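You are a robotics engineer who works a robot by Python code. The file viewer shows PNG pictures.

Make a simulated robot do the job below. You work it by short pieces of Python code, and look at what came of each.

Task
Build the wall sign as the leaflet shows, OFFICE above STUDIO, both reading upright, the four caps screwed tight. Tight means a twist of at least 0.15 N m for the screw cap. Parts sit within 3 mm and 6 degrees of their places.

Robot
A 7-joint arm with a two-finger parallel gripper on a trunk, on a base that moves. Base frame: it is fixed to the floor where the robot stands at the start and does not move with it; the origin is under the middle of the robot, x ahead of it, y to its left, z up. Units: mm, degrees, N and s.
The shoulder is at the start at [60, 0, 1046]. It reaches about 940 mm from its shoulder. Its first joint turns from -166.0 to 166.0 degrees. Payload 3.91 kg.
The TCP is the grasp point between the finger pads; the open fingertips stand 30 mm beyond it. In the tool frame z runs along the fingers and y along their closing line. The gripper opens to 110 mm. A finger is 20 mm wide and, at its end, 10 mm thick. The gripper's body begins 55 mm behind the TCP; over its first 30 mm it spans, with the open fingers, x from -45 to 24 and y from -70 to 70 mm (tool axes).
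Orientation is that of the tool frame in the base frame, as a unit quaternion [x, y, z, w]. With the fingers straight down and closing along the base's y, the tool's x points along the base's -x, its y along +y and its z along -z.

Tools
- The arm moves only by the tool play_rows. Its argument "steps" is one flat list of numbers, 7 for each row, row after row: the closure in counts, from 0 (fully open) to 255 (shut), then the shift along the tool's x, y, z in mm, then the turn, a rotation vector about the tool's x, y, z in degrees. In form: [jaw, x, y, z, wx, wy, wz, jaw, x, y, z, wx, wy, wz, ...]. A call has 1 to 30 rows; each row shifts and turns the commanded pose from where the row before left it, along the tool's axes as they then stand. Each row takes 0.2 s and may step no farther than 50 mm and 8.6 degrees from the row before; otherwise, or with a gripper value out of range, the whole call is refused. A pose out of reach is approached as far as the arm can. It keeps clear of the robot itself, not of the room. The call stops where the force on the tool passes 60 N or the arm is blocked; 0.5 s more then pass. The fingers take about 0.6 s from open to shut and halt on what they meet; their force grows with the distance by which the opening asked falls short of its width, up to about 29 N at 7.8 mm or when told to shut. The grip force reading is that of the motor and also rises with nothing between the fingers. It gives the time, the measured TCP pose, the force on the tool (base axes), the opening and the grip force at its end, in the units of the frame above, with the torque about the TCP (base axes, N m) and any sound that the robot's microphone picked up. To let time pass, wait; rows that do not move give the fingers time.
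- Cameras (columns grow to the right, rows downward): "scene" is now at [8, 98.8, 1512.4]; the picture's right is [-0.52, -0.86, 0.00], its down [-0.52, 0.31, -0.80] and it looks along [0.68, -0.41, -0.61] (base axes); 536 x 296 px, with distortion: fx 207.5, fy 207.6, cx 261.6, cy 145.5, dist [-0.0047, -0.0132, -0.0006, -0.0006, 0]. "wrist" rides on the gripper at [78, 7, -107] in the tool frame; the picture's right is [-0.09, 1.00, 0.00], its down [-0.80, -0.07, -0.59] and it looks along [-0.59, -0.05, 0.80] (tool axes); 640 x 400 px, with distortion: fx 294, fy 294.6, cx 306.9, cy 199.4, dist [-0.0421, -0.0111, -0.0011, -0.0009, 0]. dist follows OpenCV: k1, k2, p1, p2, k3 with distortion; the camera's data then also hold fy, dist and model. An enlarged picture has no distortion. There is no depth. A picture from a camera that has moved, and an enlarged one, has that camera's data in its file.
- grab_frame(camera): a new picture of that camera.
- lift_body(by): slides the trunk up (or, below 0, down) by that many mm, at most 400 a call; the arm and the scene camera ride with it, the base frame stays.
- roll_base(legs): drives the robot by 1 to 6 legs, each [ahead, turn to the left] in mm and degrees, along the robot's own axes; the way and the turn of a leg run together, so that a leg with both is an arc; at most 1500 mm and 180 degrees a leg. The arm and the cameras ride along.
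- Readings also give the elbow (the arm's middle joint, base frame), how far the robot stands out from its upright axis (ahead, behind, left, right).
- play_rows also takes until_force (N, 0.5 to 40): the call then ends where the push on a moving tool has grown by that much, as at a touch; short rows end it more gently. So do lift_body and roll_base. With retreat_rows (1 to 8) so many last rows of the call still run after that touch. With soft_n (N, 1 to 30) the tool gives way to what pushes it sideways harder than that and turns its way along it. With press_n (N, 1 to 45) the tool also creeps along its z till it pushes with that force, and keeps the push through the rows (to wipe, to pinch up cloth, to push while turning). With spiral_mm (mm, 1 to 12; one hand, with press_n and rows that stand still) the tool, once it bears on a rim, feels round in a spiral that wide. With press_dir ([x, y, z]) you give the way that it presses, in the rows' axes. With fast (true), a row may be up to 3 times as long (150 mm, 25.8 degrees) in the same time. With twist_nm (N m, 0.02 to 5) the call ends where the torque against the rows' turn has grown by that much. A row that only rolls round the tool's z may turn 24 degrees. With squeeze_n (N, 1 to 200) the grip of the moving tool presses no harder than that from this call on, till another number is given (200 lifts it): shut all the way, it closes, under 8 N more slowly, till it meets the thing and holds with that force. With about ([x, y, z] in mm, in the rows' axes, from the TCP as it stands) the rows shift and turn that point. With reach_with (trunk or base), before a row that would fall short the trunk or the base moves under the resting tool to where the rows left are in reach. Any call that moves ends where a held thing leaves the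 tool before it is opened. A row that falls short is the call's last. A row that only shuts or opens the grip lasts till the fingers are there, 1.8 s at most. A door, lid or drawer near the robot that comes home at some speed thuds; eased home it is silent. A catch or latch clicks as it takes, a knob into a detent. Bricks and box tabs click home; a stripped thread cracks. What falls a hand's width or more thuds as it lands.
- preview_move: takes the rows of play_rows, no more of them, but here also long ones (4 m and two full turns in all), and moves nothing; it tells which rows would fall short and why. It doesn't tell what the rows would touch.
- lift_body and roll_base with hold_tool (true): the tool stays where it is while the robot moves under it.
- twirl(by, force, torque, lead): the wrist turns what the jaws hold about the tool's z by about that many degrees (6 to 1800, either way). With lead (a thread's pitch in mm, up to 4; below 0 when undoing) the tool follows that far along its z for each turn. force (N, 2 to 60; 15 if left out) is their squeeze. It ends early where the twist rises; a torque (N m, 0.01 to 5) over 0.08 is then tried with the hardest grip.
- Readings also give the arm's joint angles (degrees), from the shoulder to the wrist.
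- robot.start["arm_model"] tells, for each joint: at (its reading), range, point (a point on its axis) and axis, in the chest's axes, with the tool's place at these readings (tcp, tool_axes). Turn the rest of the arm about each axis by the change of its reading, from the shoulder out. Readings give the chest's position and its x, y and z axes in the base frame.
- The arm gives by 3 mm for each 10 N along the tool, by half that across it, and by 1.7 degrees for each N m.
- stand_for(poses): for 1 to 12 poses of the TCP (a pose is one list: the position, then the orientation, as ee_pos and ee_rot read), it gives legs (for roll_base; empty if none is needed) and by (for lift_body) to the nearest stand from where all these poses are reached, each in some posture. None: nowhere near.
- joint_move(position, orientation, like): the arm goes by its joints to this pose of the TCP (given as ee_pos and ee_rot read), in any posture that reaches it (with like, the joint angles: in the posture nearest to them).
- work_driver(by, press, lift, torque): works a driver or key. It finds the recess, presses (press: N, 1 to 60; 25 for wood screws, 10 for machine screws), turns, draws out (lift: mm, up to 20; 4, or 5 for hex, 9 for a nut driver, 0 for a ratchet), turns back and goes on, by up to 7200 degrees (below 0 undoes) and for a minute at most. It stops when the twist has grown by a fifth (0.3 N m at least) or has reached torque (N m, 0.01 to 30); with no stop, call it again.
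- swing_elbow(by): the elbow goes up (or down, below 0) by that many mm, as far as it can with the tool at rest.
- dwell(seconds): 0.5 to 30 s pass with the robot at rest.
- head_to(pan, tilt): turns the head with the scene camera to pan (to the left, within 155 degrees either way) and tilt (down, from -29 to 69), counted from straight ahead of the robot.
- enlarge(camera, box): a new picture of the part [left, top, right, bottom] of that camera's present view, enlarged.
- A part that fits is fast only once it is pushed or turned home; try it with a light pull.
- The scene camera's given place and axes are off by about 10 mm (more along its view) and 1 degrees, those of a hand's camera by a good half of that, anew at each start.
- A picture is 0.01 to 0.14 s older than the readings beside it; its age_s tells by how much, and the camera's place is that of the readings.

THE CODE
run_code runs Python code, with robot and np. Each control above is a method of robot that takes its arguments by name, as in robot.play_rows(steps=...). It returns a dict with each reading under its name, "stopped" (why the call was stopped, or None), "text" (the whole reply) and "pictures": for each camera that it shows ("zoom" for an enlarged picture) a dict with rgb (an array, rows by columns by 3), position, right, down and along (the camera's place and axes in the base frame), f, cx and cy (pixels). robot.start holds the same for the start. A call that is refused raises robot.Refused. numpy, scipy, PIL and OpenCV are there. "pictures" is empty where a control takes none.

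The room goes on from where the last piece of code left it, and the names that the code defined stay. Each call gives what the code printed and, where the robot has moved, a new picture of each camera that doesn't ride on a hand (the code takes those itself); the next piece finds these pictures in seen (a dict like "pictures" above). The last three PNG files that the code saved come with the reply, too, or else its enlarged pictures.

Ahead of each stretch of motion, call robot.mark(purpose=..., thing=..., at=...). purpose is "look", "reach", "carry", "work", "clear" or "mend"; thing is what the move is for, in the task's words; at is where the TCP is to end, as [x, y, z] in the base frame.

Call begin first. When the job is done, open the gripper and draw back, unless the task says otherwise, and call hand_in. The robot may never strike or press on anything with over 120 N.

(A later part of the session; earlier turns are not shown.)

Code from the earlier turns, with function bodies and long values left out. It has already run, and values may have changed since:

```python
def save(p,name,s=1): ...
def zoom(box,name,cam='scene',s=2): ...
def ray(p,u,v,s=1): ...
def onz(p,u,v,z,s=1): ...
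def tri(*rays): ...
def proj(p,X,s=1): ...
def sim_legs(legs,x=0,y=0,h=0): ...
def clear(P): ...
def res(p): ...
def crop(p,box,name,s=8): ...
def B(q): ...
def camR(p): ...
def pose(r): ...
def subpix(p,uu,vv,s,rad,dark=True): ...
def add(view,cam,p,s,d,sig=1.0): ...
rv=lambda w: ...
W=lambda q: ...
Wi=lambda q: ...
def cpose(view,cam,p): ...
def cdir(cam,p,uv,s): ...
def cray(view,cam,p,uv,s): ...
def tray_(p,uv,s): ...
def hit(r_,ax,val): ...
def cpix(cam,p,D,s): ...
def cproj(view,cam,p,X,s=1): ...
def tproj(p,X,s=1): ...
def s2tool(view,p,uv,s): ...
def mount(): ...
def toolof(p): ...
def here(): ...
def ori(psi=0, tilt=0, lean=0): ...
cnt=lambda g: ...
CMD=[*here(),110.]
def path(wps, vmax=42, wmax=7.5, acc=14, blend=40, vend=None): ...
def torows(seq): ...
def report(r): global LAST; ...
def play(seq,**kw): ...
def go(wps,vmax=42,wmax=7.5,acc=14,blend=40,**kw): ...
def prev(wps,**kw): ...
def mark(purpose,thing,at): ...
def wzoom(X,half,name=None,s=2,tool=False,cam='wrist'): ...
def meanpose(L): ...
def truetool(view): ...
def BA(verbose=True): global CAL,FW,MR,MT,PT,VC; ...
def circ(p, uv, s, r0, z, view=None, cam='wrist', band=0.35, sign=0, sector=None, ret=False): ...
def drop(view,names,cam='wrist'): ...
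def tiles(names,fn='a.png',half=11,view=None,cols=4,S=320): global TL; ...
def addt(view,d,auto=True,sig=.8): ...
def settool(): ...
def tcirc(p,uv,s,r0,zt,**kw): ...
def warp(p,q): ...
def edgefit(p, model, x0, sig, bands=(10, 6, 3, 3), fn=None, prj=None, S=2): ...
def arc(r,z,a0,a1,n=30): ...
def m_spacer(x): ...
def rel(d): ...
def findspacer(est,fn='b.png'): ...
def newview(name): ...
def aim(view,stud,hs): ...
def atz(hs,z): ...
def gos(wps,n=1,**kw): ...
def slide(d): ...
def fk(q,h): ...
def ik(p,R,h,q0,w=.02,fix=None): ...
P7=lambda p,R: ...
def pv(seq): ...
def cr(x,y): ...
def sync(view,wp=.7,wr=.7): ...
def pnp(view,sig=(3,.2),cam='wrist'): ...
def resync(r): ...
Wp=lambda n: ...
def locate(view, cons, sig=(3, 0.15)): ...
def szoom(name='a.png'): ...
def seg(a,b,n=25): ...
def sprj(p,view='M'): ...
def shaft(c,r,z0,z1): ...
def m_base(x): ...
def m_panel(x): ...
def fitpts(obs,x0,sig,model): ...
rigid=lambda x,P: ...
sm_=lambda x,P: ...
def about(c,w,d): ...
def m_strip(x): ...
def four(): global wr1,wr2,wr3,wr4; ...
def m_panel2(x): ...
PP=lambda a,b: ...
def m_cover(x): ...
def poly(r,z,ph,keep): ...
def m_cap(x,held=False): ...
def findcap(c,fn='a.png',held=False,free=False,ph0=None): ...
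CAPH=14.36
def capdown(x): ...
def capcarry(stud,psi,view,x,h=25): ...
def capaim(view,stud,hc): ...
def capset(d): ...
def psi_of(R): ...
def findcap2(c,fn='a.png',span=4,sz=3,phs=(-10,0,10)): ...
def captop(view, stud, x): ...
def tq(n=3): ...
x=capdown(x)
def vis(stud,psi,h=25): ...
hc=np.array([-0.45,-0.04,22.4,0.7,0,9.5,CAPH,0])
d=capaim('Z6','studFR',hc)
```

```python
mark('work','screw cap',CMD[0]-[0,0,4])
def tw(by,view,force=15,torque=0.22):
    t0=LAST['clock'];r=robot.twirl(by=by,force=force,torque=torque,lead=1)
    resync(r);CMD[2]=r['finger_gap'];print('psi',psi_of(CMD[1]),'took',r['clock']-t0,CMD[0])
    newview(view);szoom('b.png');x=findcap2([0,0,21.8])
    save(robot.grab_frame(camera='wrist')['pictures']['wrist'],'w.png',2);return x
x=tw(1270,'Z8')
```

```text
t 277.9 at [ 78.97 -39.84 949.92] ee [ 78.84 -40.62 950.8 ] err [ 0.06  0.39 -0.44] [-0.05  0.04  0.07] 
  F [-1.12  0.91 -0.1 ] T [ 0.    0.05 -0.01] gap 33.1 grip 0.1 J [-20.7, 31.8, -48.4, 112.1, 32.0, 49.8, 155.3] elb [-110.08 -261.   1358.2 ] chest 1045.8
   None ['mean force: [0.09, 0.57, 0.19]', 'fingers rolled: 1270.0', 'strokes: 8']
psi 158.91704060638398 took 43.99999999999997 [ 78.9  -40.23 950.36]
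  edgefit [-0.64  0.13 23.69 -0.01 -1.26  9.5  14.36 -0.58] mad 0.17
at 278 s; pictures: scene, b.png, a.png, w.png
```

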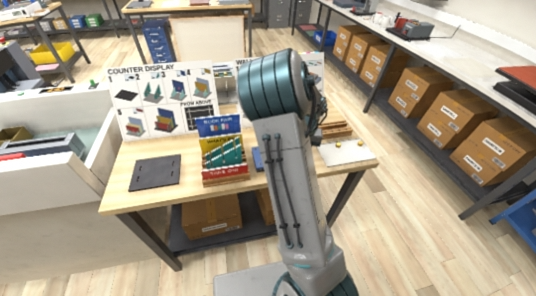

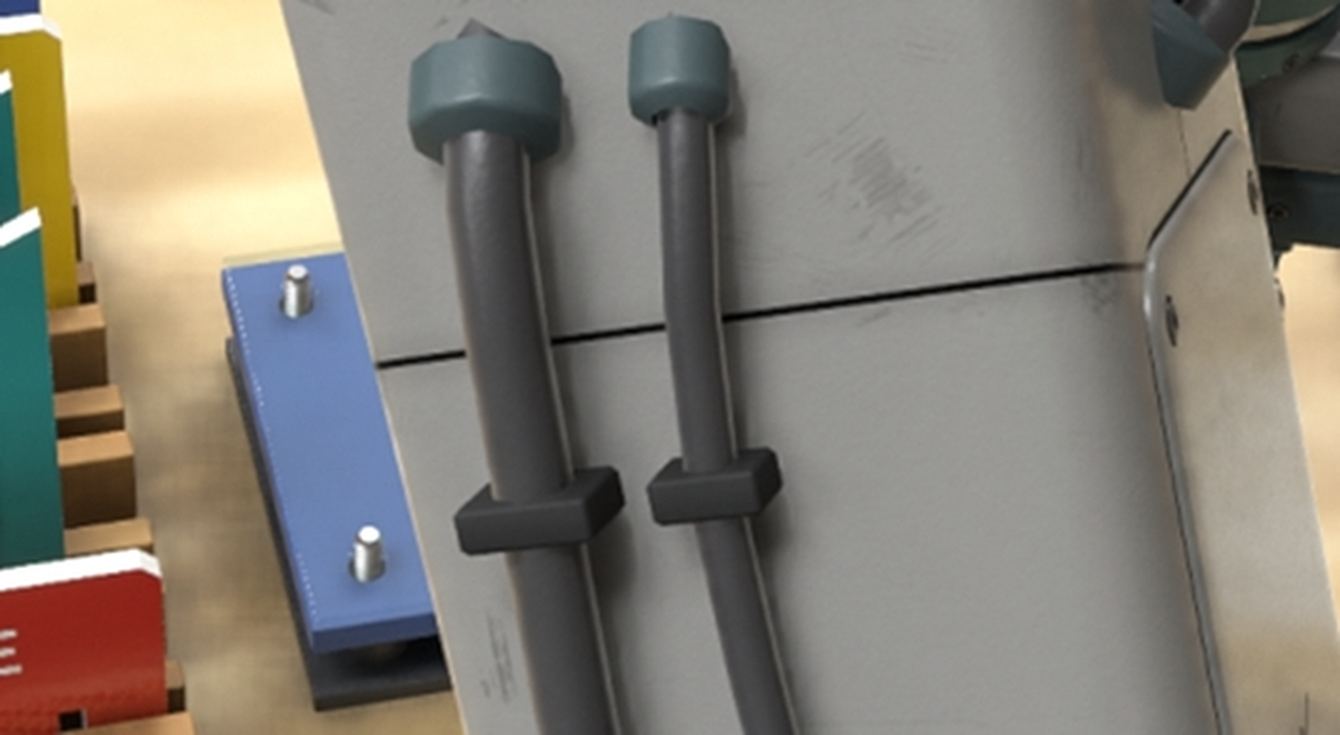

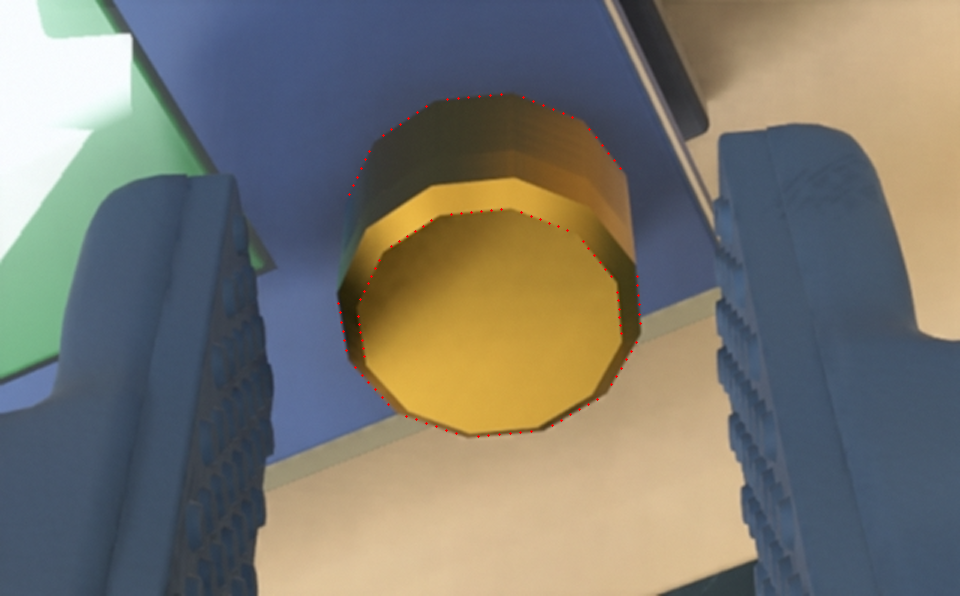

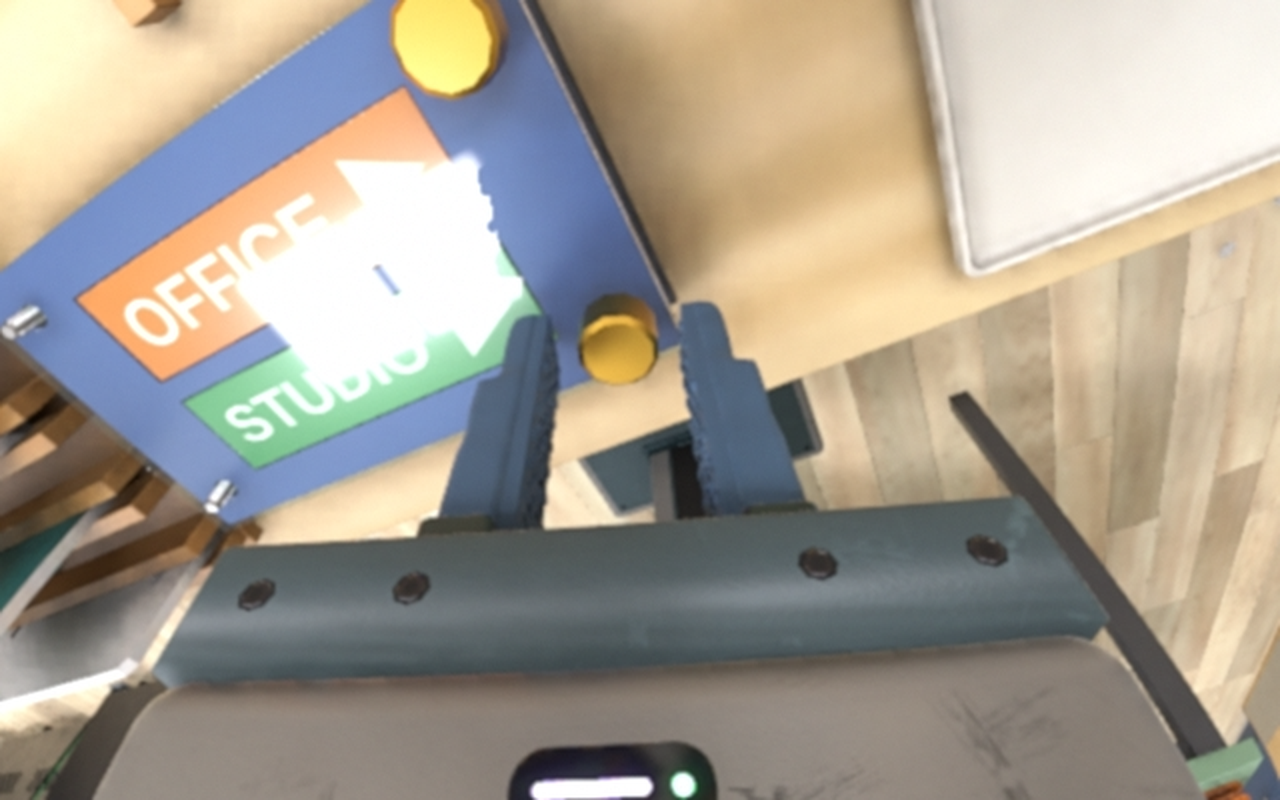

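```python
def rollseq(p,R,ang,gap,wmax=22,acc=8,dp=None):
    # eased pure roll about the tool's z; dp (W) is made in the short first and last rows
    a=abs(ang);ss=np.linspace(0,a,1001);sm=(ss[1:]+ss[:-1])/2
    vel=np.minimum(wmax,np.sqrt(2*acc*np.minimum(sm,a-sm)));tt=np.r_[0,np.cumsum(np.diff(ss)/vel)]
    N=int(np.ceil(tt[-1]));sq=np.interp(np.linspace(0,tt[-1],N+1)[1:],tt,ss)*np.sign(ang)
    dp=np.zeros(3) if dp is None else np.array(dp,float)
    return [(p+dp,R@rv([0,0,s]),gap) for s in sq]
p,R=CMD[0].copy(),CMD[1]
r=play(rollseq(p,R,-210,30,dp=[0,0,-1.5]),squeeze_n=200)
x=findcap2([0,0,22.0]);print(psi_of(CMD[1]))
```

```text
t 280.9 at [ 78.35 -40.5  949.07] ee [ 77.75 -41.16 950.1 ] err [-0.55 -0.27  0.21] [-0.1   0.2   0.32] 
  F [ 0.3   0.72 -1.4 ] T [-0.01  0.01 -0.04] gap 29.9 grip 0.0 J [17.7, 23.7, 0.5, 112.1, 0.8, 43.9, -27.9] elb [  -0.59 -299.96 1380.5 ] chest 1045.8
   None ["joints allow a turn about the tool's z of: [250.0, -200.0]"]
  edgefit [-0.83 -0.43 23.1   1.1  -1.2   9.51 14.36  0.5 ] mad 0.20
8.917751912345375
at 281 s; pictures: scene, a.png
```

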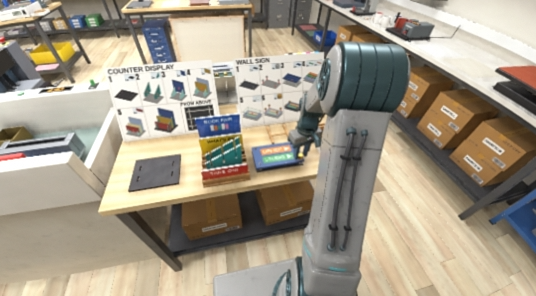

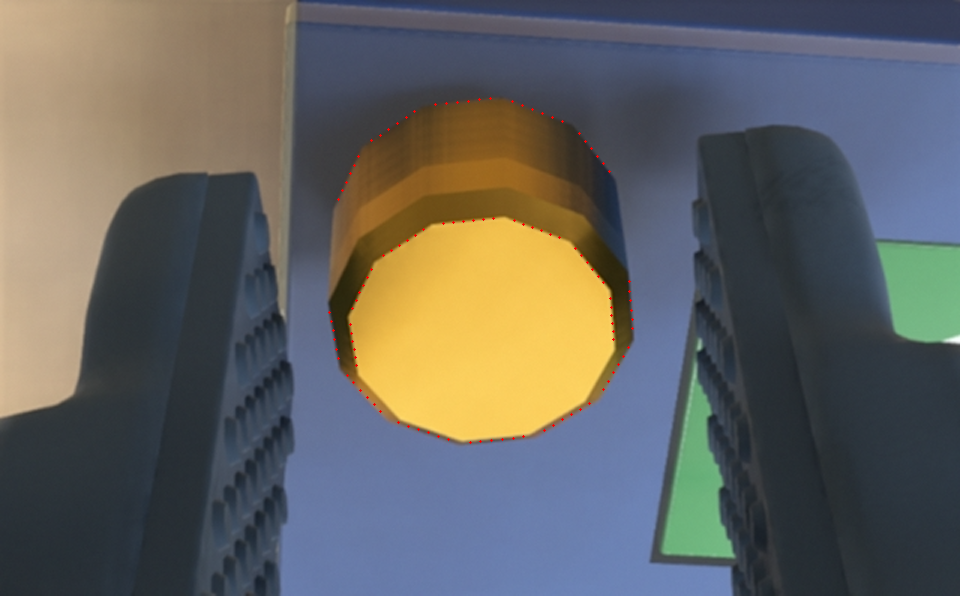

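```python
p,R=CMD[0].copy(),CMD[1];ps0=psi_of(R)
r=play([(p,R,0)]+rollseq(p,R,210,0,wmax=16),twist_nm=0.19)
if r['stopped']: resync(r)
print('turned',(ps0-psi_of(CMD[1]))%360)
x=findcap([-.5,0,22.8],held=True);print(x);szoom('b.png');
```

```text
t 284.6 at [ 77.61 -41.18 947.63] ee [ 77.02 -41.5  949.2 ] err [-1.29 -0.95 -1.23] [-0.14  0.06 22.68] 
  F [-0.1  -0.35  0.  ] T [-0.   -0.06 -0.14] gap 20.8 grip 28.7 J [-16.7, 30.0, -42.9, 112.1, 28.2, 48.5, 135.8] elb [ -95.36 -265.22 1361.1 ] chest 1045.8
   stopped in row 15: the torque grew by the amount asked; the commanded pose is now the measured one ["joints allow a turn about the tool's z of: [70.0, -360.0]", 'stopped in row 15: the torque grew by the amount asked; the commanded pose is now the measured one']
  resynced
t 284.6 at [ 77.61 -41.18 947.63] ee [ 77.02 -41.5  949.2 ] err [ 0.3   0.16 -0.79] [-0.03 -0.01  0.01] 
  F [-0.1  -0.35  0.  ] T [-0.   -0.06 -0.14] gap 20.8 grip 28.7 J [-16.7, 30.0, -42.9, 112.1, 28.2, 48.5, 135.8] elb [ -95.36 -265.22 1361.1 ] chest 1045.8
   stopped in row 15: the torque grew by the amount asked; the commanded pose is now the measured one ["joints allow a turn about the tool's z of: [70.0, -360.0]", 'stopped in row 15: the torque grew by the amount asked; the commanded pose is now the measured one']
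turned 187.3332982630757
  edgefit [ 0.16 -0.03 22.26  0.02 -7.5   9.5  14.36 -0.77] mad 0.17
[ 0.16 -0.03 22.26  0.02 -7.5   9.5  14.36 -0.77]
at 285 s; pictures: scene, a.png, b.png
```

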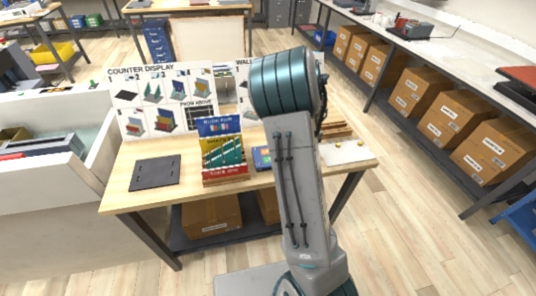

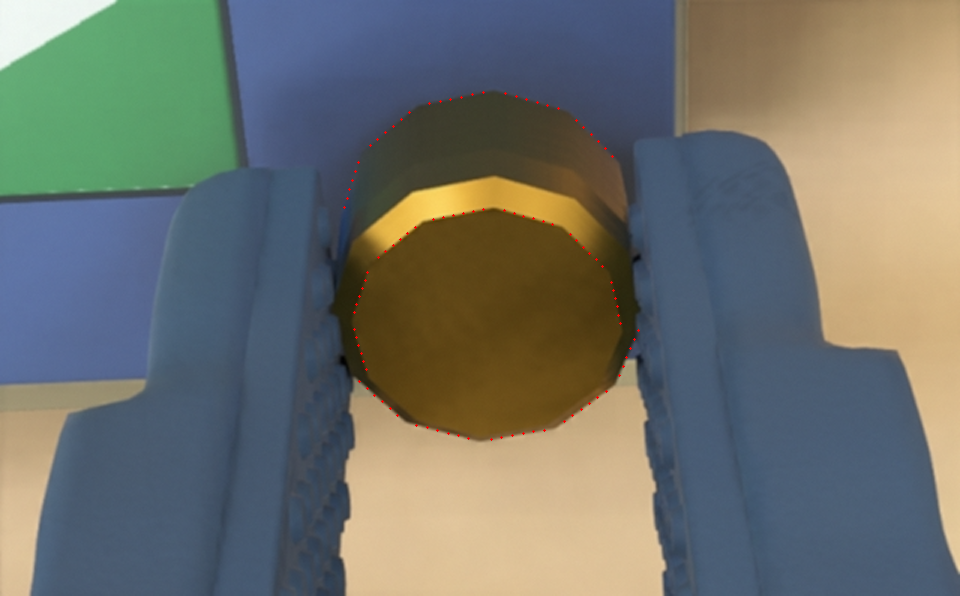

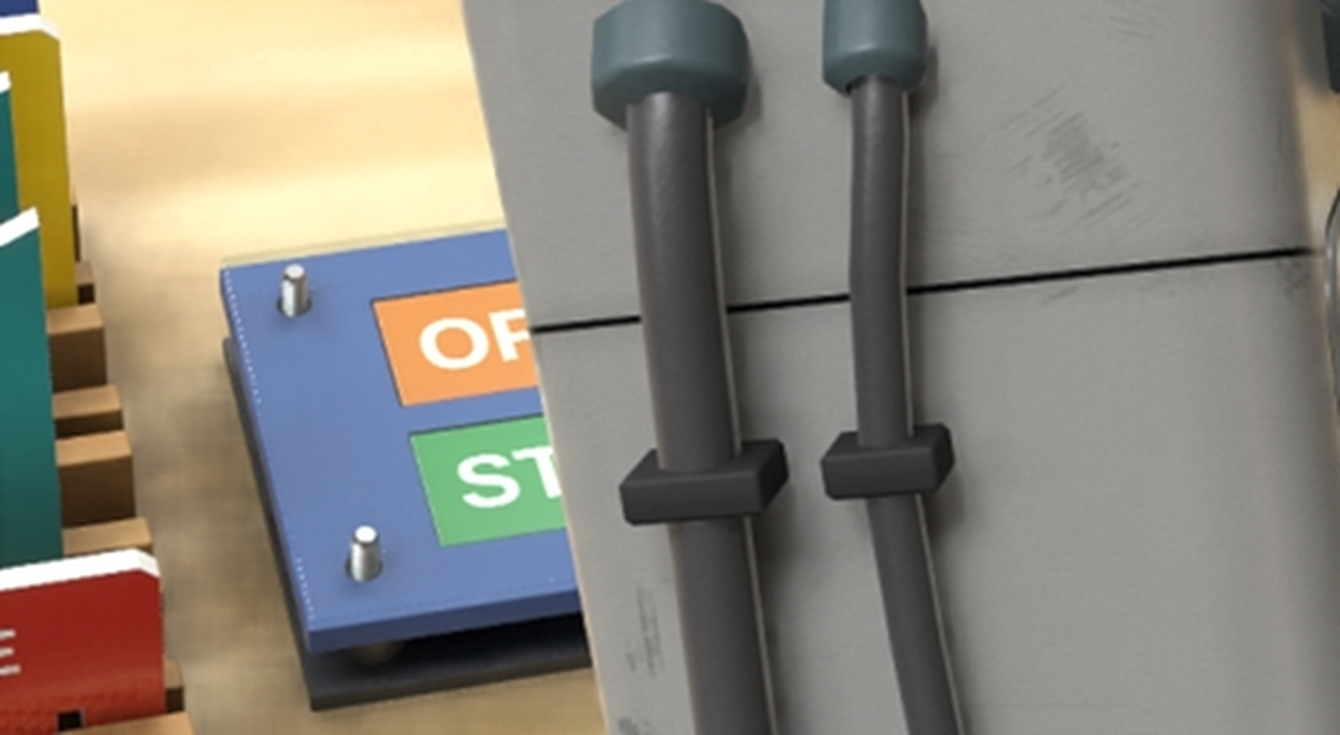

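```python
p,R=CMD[0].copy(),CMD[1];ph=x[4]
r=play([(p,R@rv([0,0,a]),0) for a in np.arange(3,25,3)])
x=findcap([0,0,22.3],held=True);print(x,'cap turned',(x[4]-ph+24+5)%30-5);szoom('b.png');
```

```text
t 286.6 at [ 78.89 -41.41 948.99] ee [ 79.51 -40.41 950.2 ] err [ 1.58 -0.07  0.57] [-0.02  0.05  0.63] 
  F [-0.51 -0.05 -0.3 ] T [ 0.01 -0.01  0.11] gap 20.9 grip 29.1 J [-20.6, 32.1, -48.5, 112.0, 32.5, 50.2, 155.8] elb [-113.1  -257.01 1354.6 ] chest 1045.8
   None ["joints allow a turn about the tool's z of: [40.0, -360.0]"]
  edgefit [-0.39 -0.07 22.42  0.27 -0.75  9.5  14.36 -0.95] mad 0.13
[-0.39 -0.07 22.42  0.27 -0.75  9.5  14.36 -0.95] cap turned 0.7535515569960936
at 287 s; pictures: scene, a.png, b.png
```

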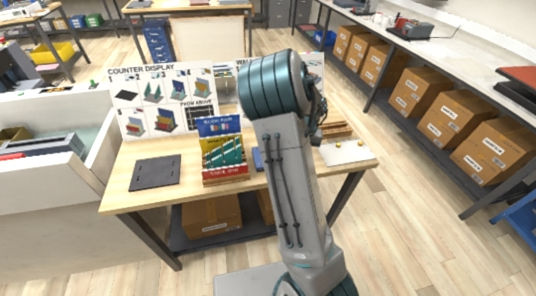

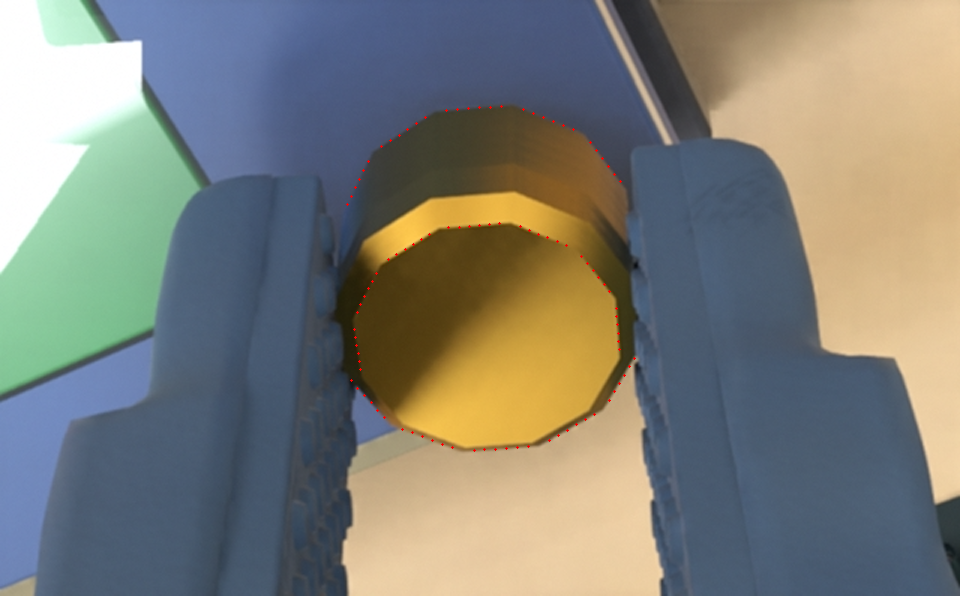

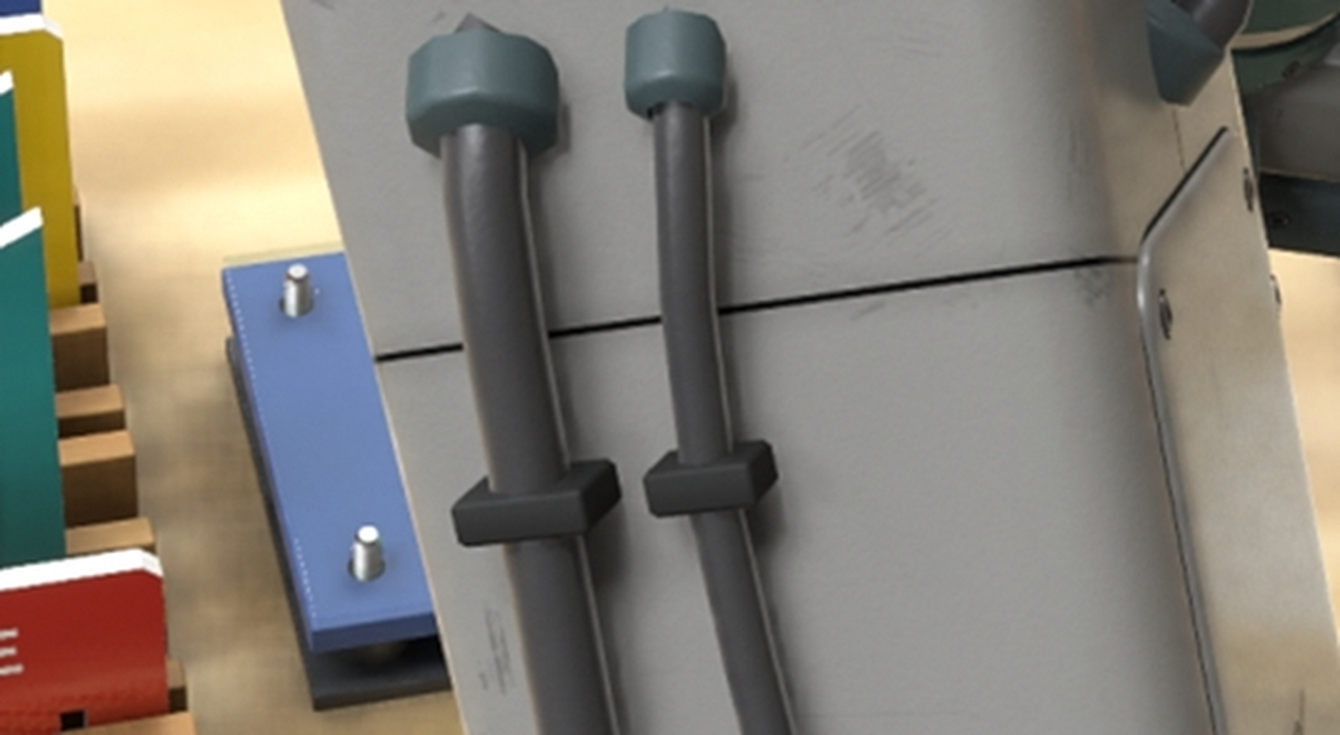

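```python
tq(3)
p,R=CMD[0].copy(),CMD[1]
r=play([(p,R@rv([0,0,a]),0) for a in np.arange(.6,3.1,.6)],twist_nm=0.17)
print(r['text'])
tq(3)
```

```text
T [0.05 0.03 0.05] F [-0.3  -0.2  -0.16]
t 289.7 at [ 77.46 -41.11 949.13] ee [ 79.31 -40.78 950.2 ] err [0.14 0.22 0.72] [ 0.28 -0.04  0.34] 
  F [-0.18  2.25  0.5 ] T [ 0.06 -0.    0.08] gap 20.8 grip 29.4 J [-21.2, 32.2, -49.3, 112.3, 33.1, 50.0, 158.4] elb [-113.2  -260.71 1359.9 ] chest 1045.8
   None ["joints allow a turn about the tool's z of: [40.0, -360.0]"]
clock: 289.7
ee_pos: [771.1, -269.9, 950.2]
ee_rot: [-0.403, 0.915, -0.008, 0.0]
wrist_force: [-0.5, -2.2, 0.5]
ft_torque: [-0.06, 0.02, 0.08]
finger_gap: 20.8
gripper_force: 29.4
joint angles: [-21.2, 32.2, -49.3, 112.3, 33.1, 50.0, 158.4]
elbow: [1020.2, -117.0, 1359.9]
joints allow a turn about the tool's z of: [40.0, -360.0]
trunk travel left (down, up): [-491.0, 119.0]
robot x, y, heading: [1054.4, 160.5, -108.3]
stands out: [593.0, 252.0, 258.0, 258.0]
chest position: [1054.2, 164.2, 1045.8]
chest axes: [[-0.3112, -0.9504, -0.0003], [0.9504, -0.3112, -0.0001], [0.0, -0.0003, 1.0]]
head pan, tilt: [-11.9, 45.1]
T [ 0.07 -0.02  0.05] F [0.35 2.76 0.41]
at 291 s; pictures: scene
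```

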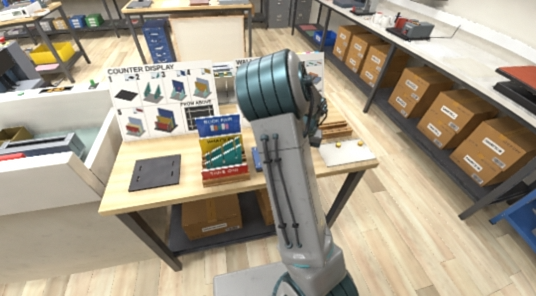

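```python
p,R=CMD[0].copy(),CMD[1]
r=play([(p,R,30)]+rollseq(p,R,-180,30))
x=findcap2([0,0,22.3]);ps0=psi_of(CMD[1]);print(ps0,'cap angle',(x[4]-ps0)%30)
x=tw(70,'Z9',force=30,torque=0.26);print('cap angle',(x[4]-psi_of(CMD[1]))%30)
```

```text
t 294.3 at [ 80.12 -40.65 948.91] ee [ 79.57 -40.28 950.4 ] err [2.81 0.69 0.49] [0.   0.35 0.48] 
  F [ 0.08 -0.6  -0.4 ] T [-0.03  0.01 -0.03] gap 30.8 grip 0.1 J [11.5, 24.0, -7.2, 111.8, 5.6, 44.5, 2.0] elb [ -17.93 -293.   1376.5 ] chest 1045.8
   None ["joints allow a turn about the tool's z of: [220.0, -230.0]"]
  edgefit [-0.8   0.   22.59 -0.01 -3.52  9.5  14.36  0.92] mad 0.20
-25.41339840672466 cap angle 21.888539109709697
t 303.0 at [ 78.74 -40.51 948.65] ee [ 79.67 -40.25 950.2 ] err [-0.46 -0.13 -0.77] [-0.    0.03 -0.02] 
  F [ 0.09 -0.29 -0.2 ] T [-0.01  0.01  0.01] gap 33.0 grip 0.1 J [-1.4, 25.5, -23.1, 111.9, 15.0, 45.3, 63.2] elb [ -50.46 -281.32 1376.8 ] chest 1045.8
   None ['mean force: [0.29, 0.26, 0.4]', 'fingers rolled: 70.0', 'strokes: 3']
psi -94.32241843936134 took 8.699999999999989 [ 79.21 -40.38 949.43]
  edgefit [ -0.58  -0.05  22.54  -0.33 -10.44   9.5   14.36   0.14] mad 0.14
cap angle 23.885770482300117
at 303 s; pictures: scene, b.png, a.png, w.png
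```

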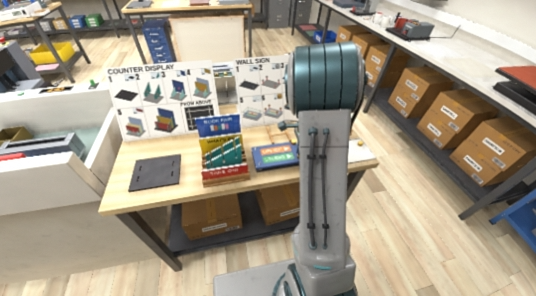

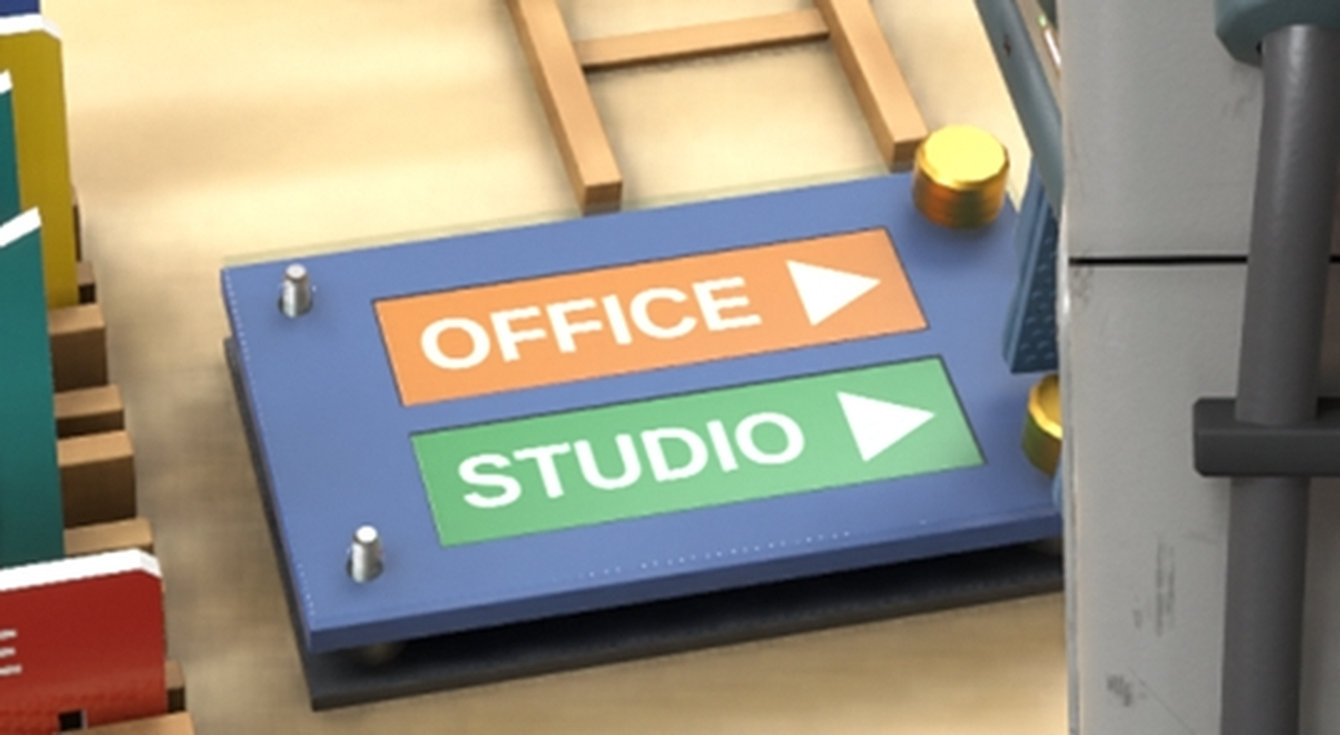

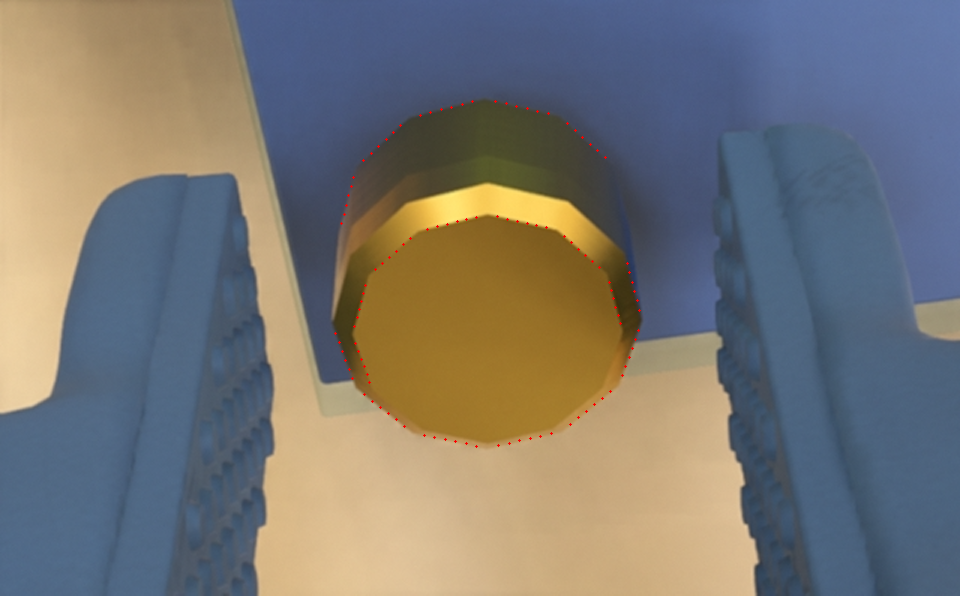

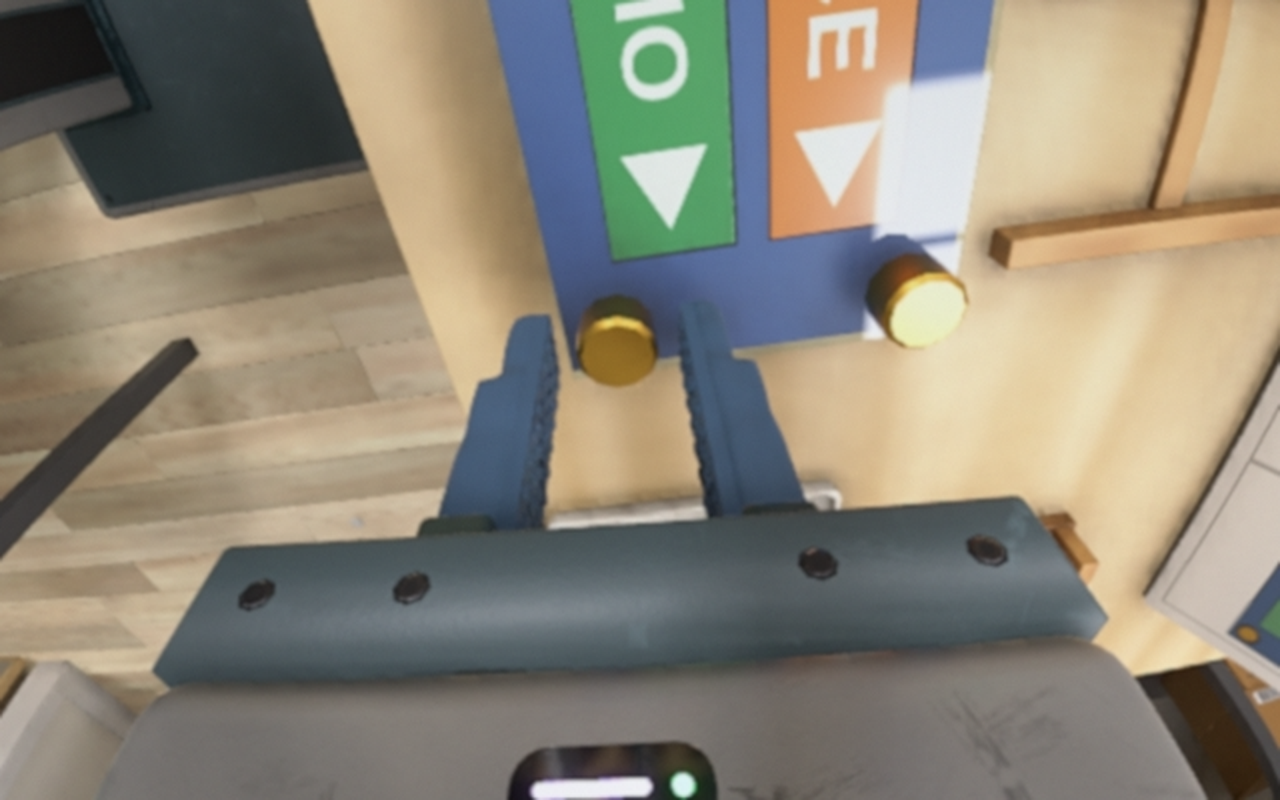

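```python
p,R=CMD[0].copy(),CMD[1]
hov=Wp('cap3b')+[0,0,46]
mark('reach','screw cap',hov-[0,0,24])
gos([(p+[0,0,42],R,32,24),(hov+[0,0,22],ori(8),32,20),(hov,ori(8),32)],acc=11)
x=findcap([0,0,46.5]);print(x)
save(robot.grab_frame(camera='wrist')['pictures']['wrist'],'w.png',2)
z=wzoom([[-300,-80,880],[-40,110,1070],[-40,-80,880],[-300,110,1070]],1,'b.png',2.5,cam='scene')
```

```text
t 307.3 at [274.54  12.54 940.5 ] ee [274.33  11.33 941.  ] err [-1.06  1.4  -0.97] [-0.21 -0.16 -0.  ] 
  F [ 0.63 -0.33 -0.3 ] T [ 0.03 -0.    0.03] gap 33.0 grip 0.1 J [32.1, 41.7, -2.2, 81.4, 1.4, 57.0, -43.4] elb [  90.62 -245.03 1307.4 ] chest 1045.8
   None ["joints allow a turn about the tool's z of: [250.0, -160.0]"]
  edgefit [ 0.   -0.92 44.11 -0.04  0.35  9.51 14.36 -0.08] mad 0.03
[ 0.   -0.92 44.11 -0.04  0.35  9.51 14.36 -0.08]
at 307 s; pictures: scene, a.png, w.png, b.png
```

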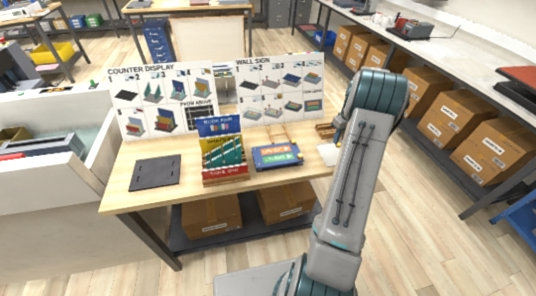

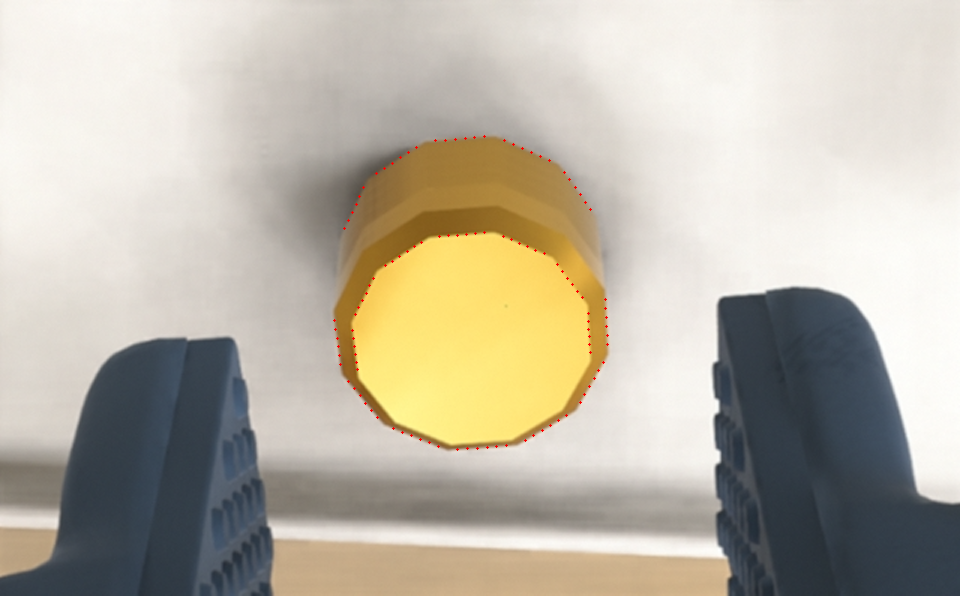

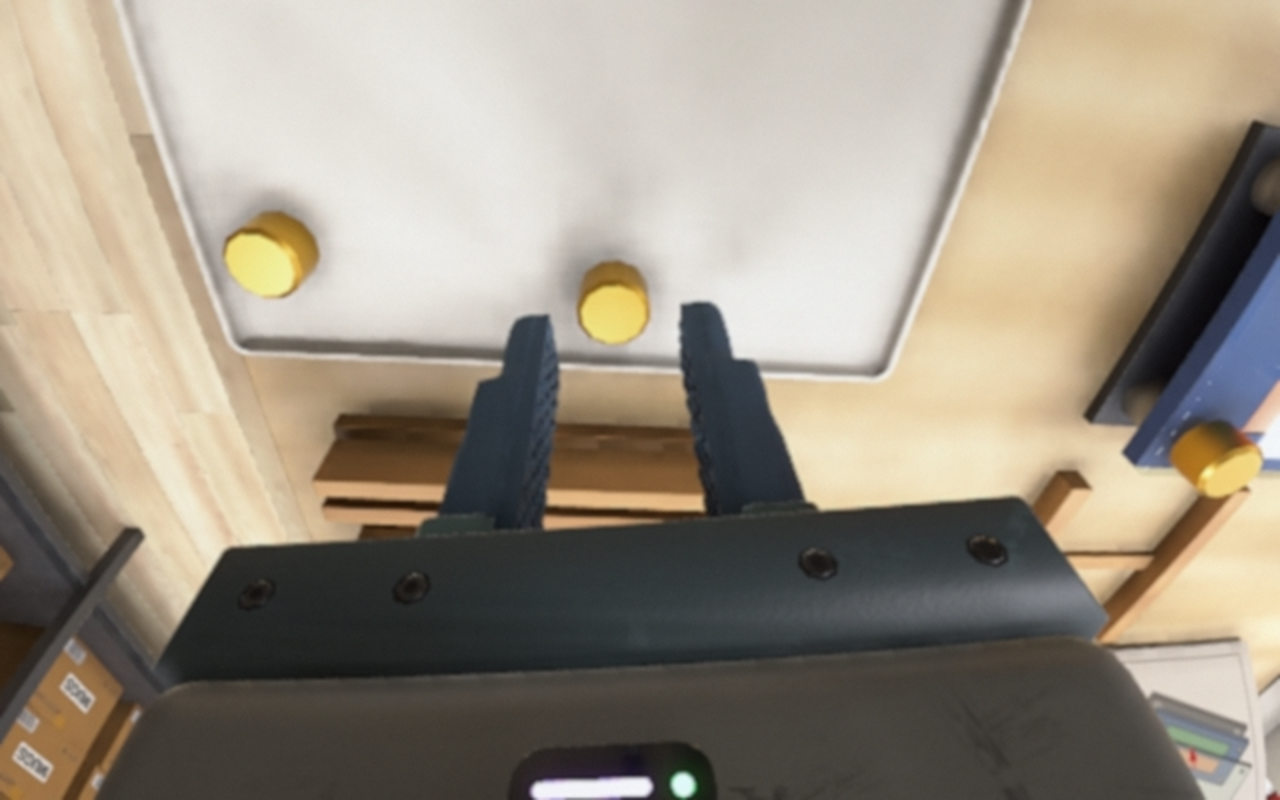

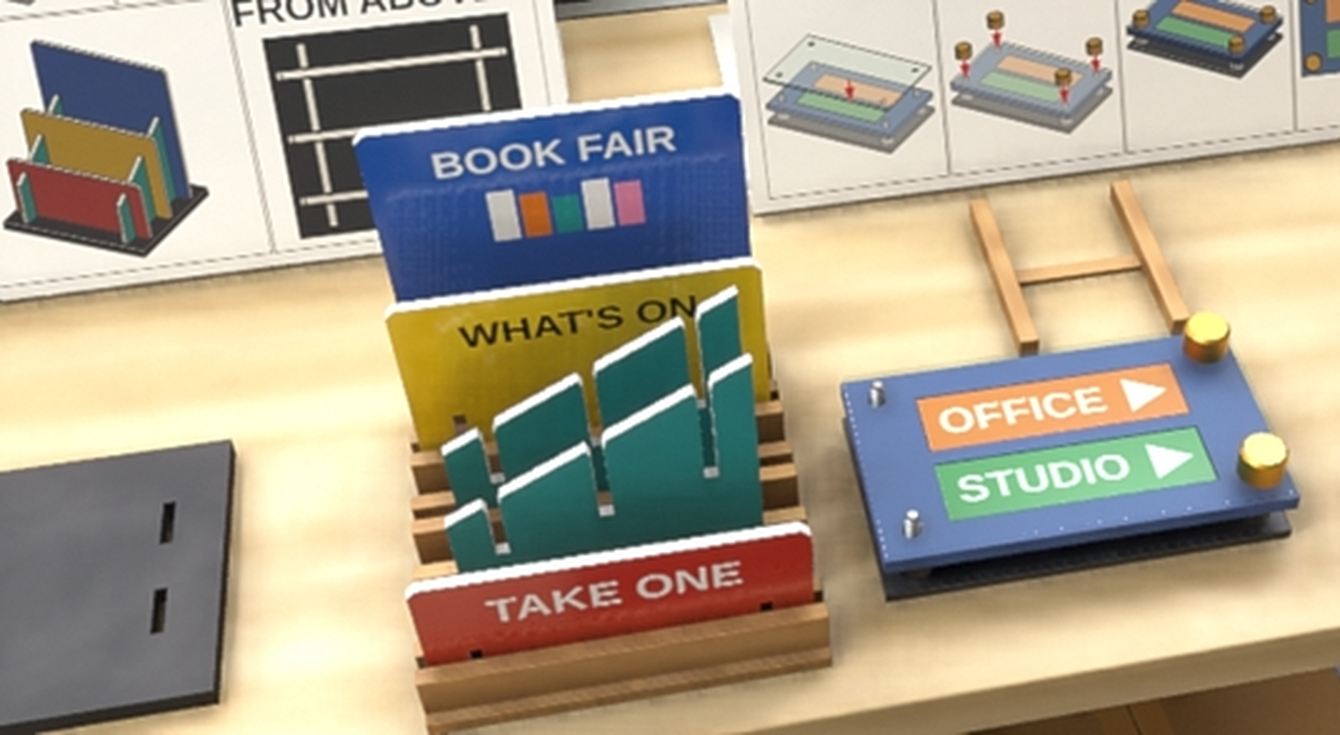

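```python
ref_cards=z
x[2]+=.3
x=capdown(x);print(x)
z=wzoom([Wp('studBR')-[0,0,8]],45,'b.png',2)
```

```text
t 308.5 at [276.65  11.24 919.15] ee [276.73  11.34 917.7 ] err [ 0.14 -0.03  0.09] [-0.18 -0.2   0.32] 
  F [-0.44  0.07 -0.7 ] T [-0.   -0.02  0.02] gap 29.8 grip 0.2 J [32.4, 43.5, -2.1, 82.1, 1.5, 54.5, -43.6] elb [  96.75 -237.47 1295.7 ] chest 1045.8
   None ["joints allow a turn about the tool's z of: [250.0, -160.0]"]
  edgefit [-1.12  1.1  21.72 -0.03  0.35  9.51 14.36 -0.06] mad 0.16
[-1.12  1.1  21.72 -0.03  0.35  9.51 14.36 -0.06]
at 309 s; pictures: scene, a.png, b.png
```

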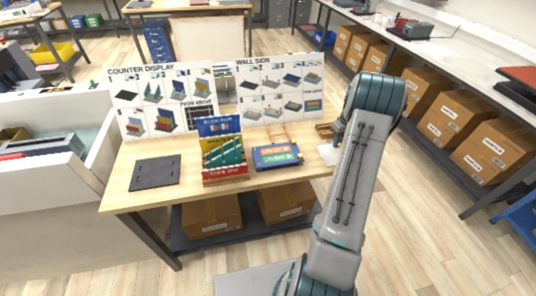

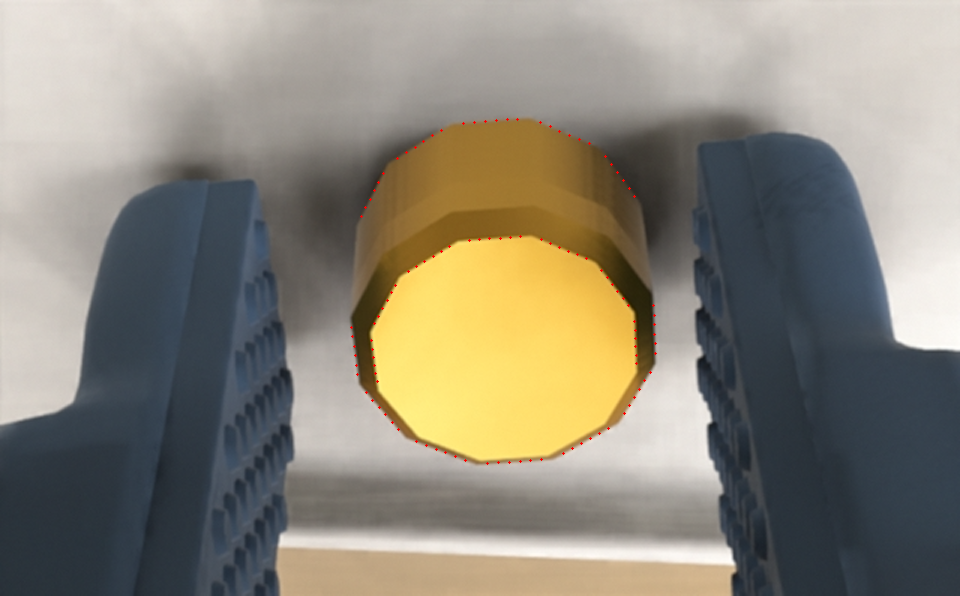

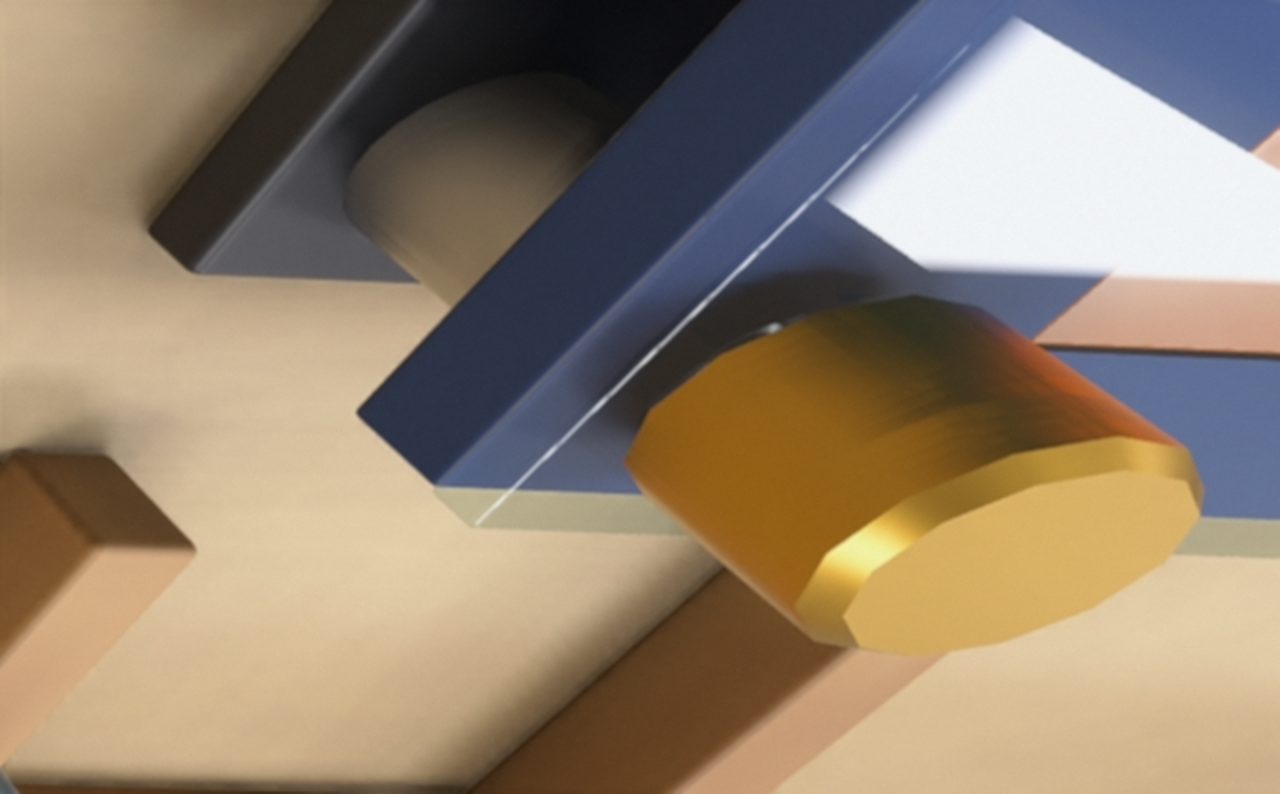

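```python
print('cover edge',hit(cray(None,'wrist',z,(640,367),2),0,93.1),'cap foot',hit(cray(None,'wrist',z,(683,381),2),0,88.8),hit(cray(None,'wrist',z,(477,524),2),0,93.1),hit(cray(None,'wrist',z,(435,486),2),0,93.1))
p0=robot.grab_frame(camera='wrist')['pictures']['wrist']
for uv in [(228,550),(1020,497),(155,665),(1105,620),(140,700),(1125,655),(25,790),(1195,790)]:
    print(uv,hit(tray_(p0,uv,2),0,24),hit(tray_(p0,uv,2),0,15))
for uv in [(425,520),(812,505),(447,512),(797,500)]: print(uv,hit(tray_(p0,uv,2),2,-51))
```

```text
cover edge [ 93.1   37.61 912.16] cap foot [ 88.8   38.94 912.04] [ 93.1   54.45 912.05] [ 93.1   54.49 908.3 ]
(228, 550) [ 24.   -52.56 -56.19] [ 15.   -61.41 -48.39]
(1020, 497) [ 24.    53.05 -55.88] [ 15.    60.38 -48.02]
(155, 665) [ 24.   -53.02 -73.1 ] [ 15.   -61.94 -67.89]
(1105, 620) [ 24.    52.77 -74.  ] [ 15.    60.06 -68.92]
(140, 700) [ 24.   -52.32 -77.35] [ 15.   -61.13 -72.78]
(1125, 655) [ 24.    52.39 -78.1 ] [ 15.    59.62 -73.65]
(25, 790) [ 24.   -60.45 -87.87] [ 15.   -70.5  -84.92]
(1195, 790) [ 24.    51.17 -91.6 ] [ 15.    58.22 -89.22]
(425, 520) [ 22.2  -26.51 -51.  ]
(812, 505) [ 20.09  27.76 -51.  ]
(447, 512) [ 23.55 -22.97 -51.  ]
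(797, 500) [ 21.32  25.55 -51.  ]
at 309 s; pictures: none, as the robot has not moved
```

```python
hc=capcarry('studBL',93,'Y1',x);print(hc)
tiles(['studFL','studBL','qgFL','qoFL'],'c.png',view='Y1')
save(robot.grab_frame(camera='wrist')['pictures']['wrist'],'w.png',2)
def lzoom(fn='b.png'): return wzoom([[-230,-80,880],[10,110,1100],[10,-80,880],[-230,110,1100]],1,fn,2.5,cam='scene')
z=lzoom()
```

```text
t 309.8 at [276.65  11.34 919.03] ee [276.8   11.47 917.6 ] err [ 0.14  0.07 -0.03] [-0.19 -0.17  0.33] 
  F [-0.88  0.14  0.3 ] T [ 0.   -0.01  0.03] gap 20.9 grip 17.0 J [32.3, 43.5, -2.1, 82.1, 1.5, 54.6, -43.6] elb [  94.77 -238.5  1299.4 ] chest 1045.8
   None ['mean force: [-0.06, 0.19, 0.12]', "joints allow a turn about the tool's z of: [250.0, -160.0]"]
t 313.6 at [-80.96  39.78 978.84] ee [-81.44  40.79 979.3 ] err [ 0.15 -2.05  0.  ] [0.06 0.03 0.11] 
  F [-0.23 -0.6  -0.3 ] T [ 0.02 -0.   -0.02] gap 20.9 grip 17.6 J [12.7, 30.2, 21.2, 97.7, -12.8, 54.6, -80.7] elb [ -20.3  -261.79 1354.8 ] chest 1045.8
   None ["joints allow a turn about the tool's z of: [310.0, -130.0]"]
  edgefit [-1.7  -0.08 23.1   1.18  0.25  9.65 14.36 -0.04] mad 0.18
[-1.7  -0.08 23.1   1.18  0.25  9.65 14.36 -0.04]
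at 314 s; pictures: scene, c.png, w.png, b.png
```

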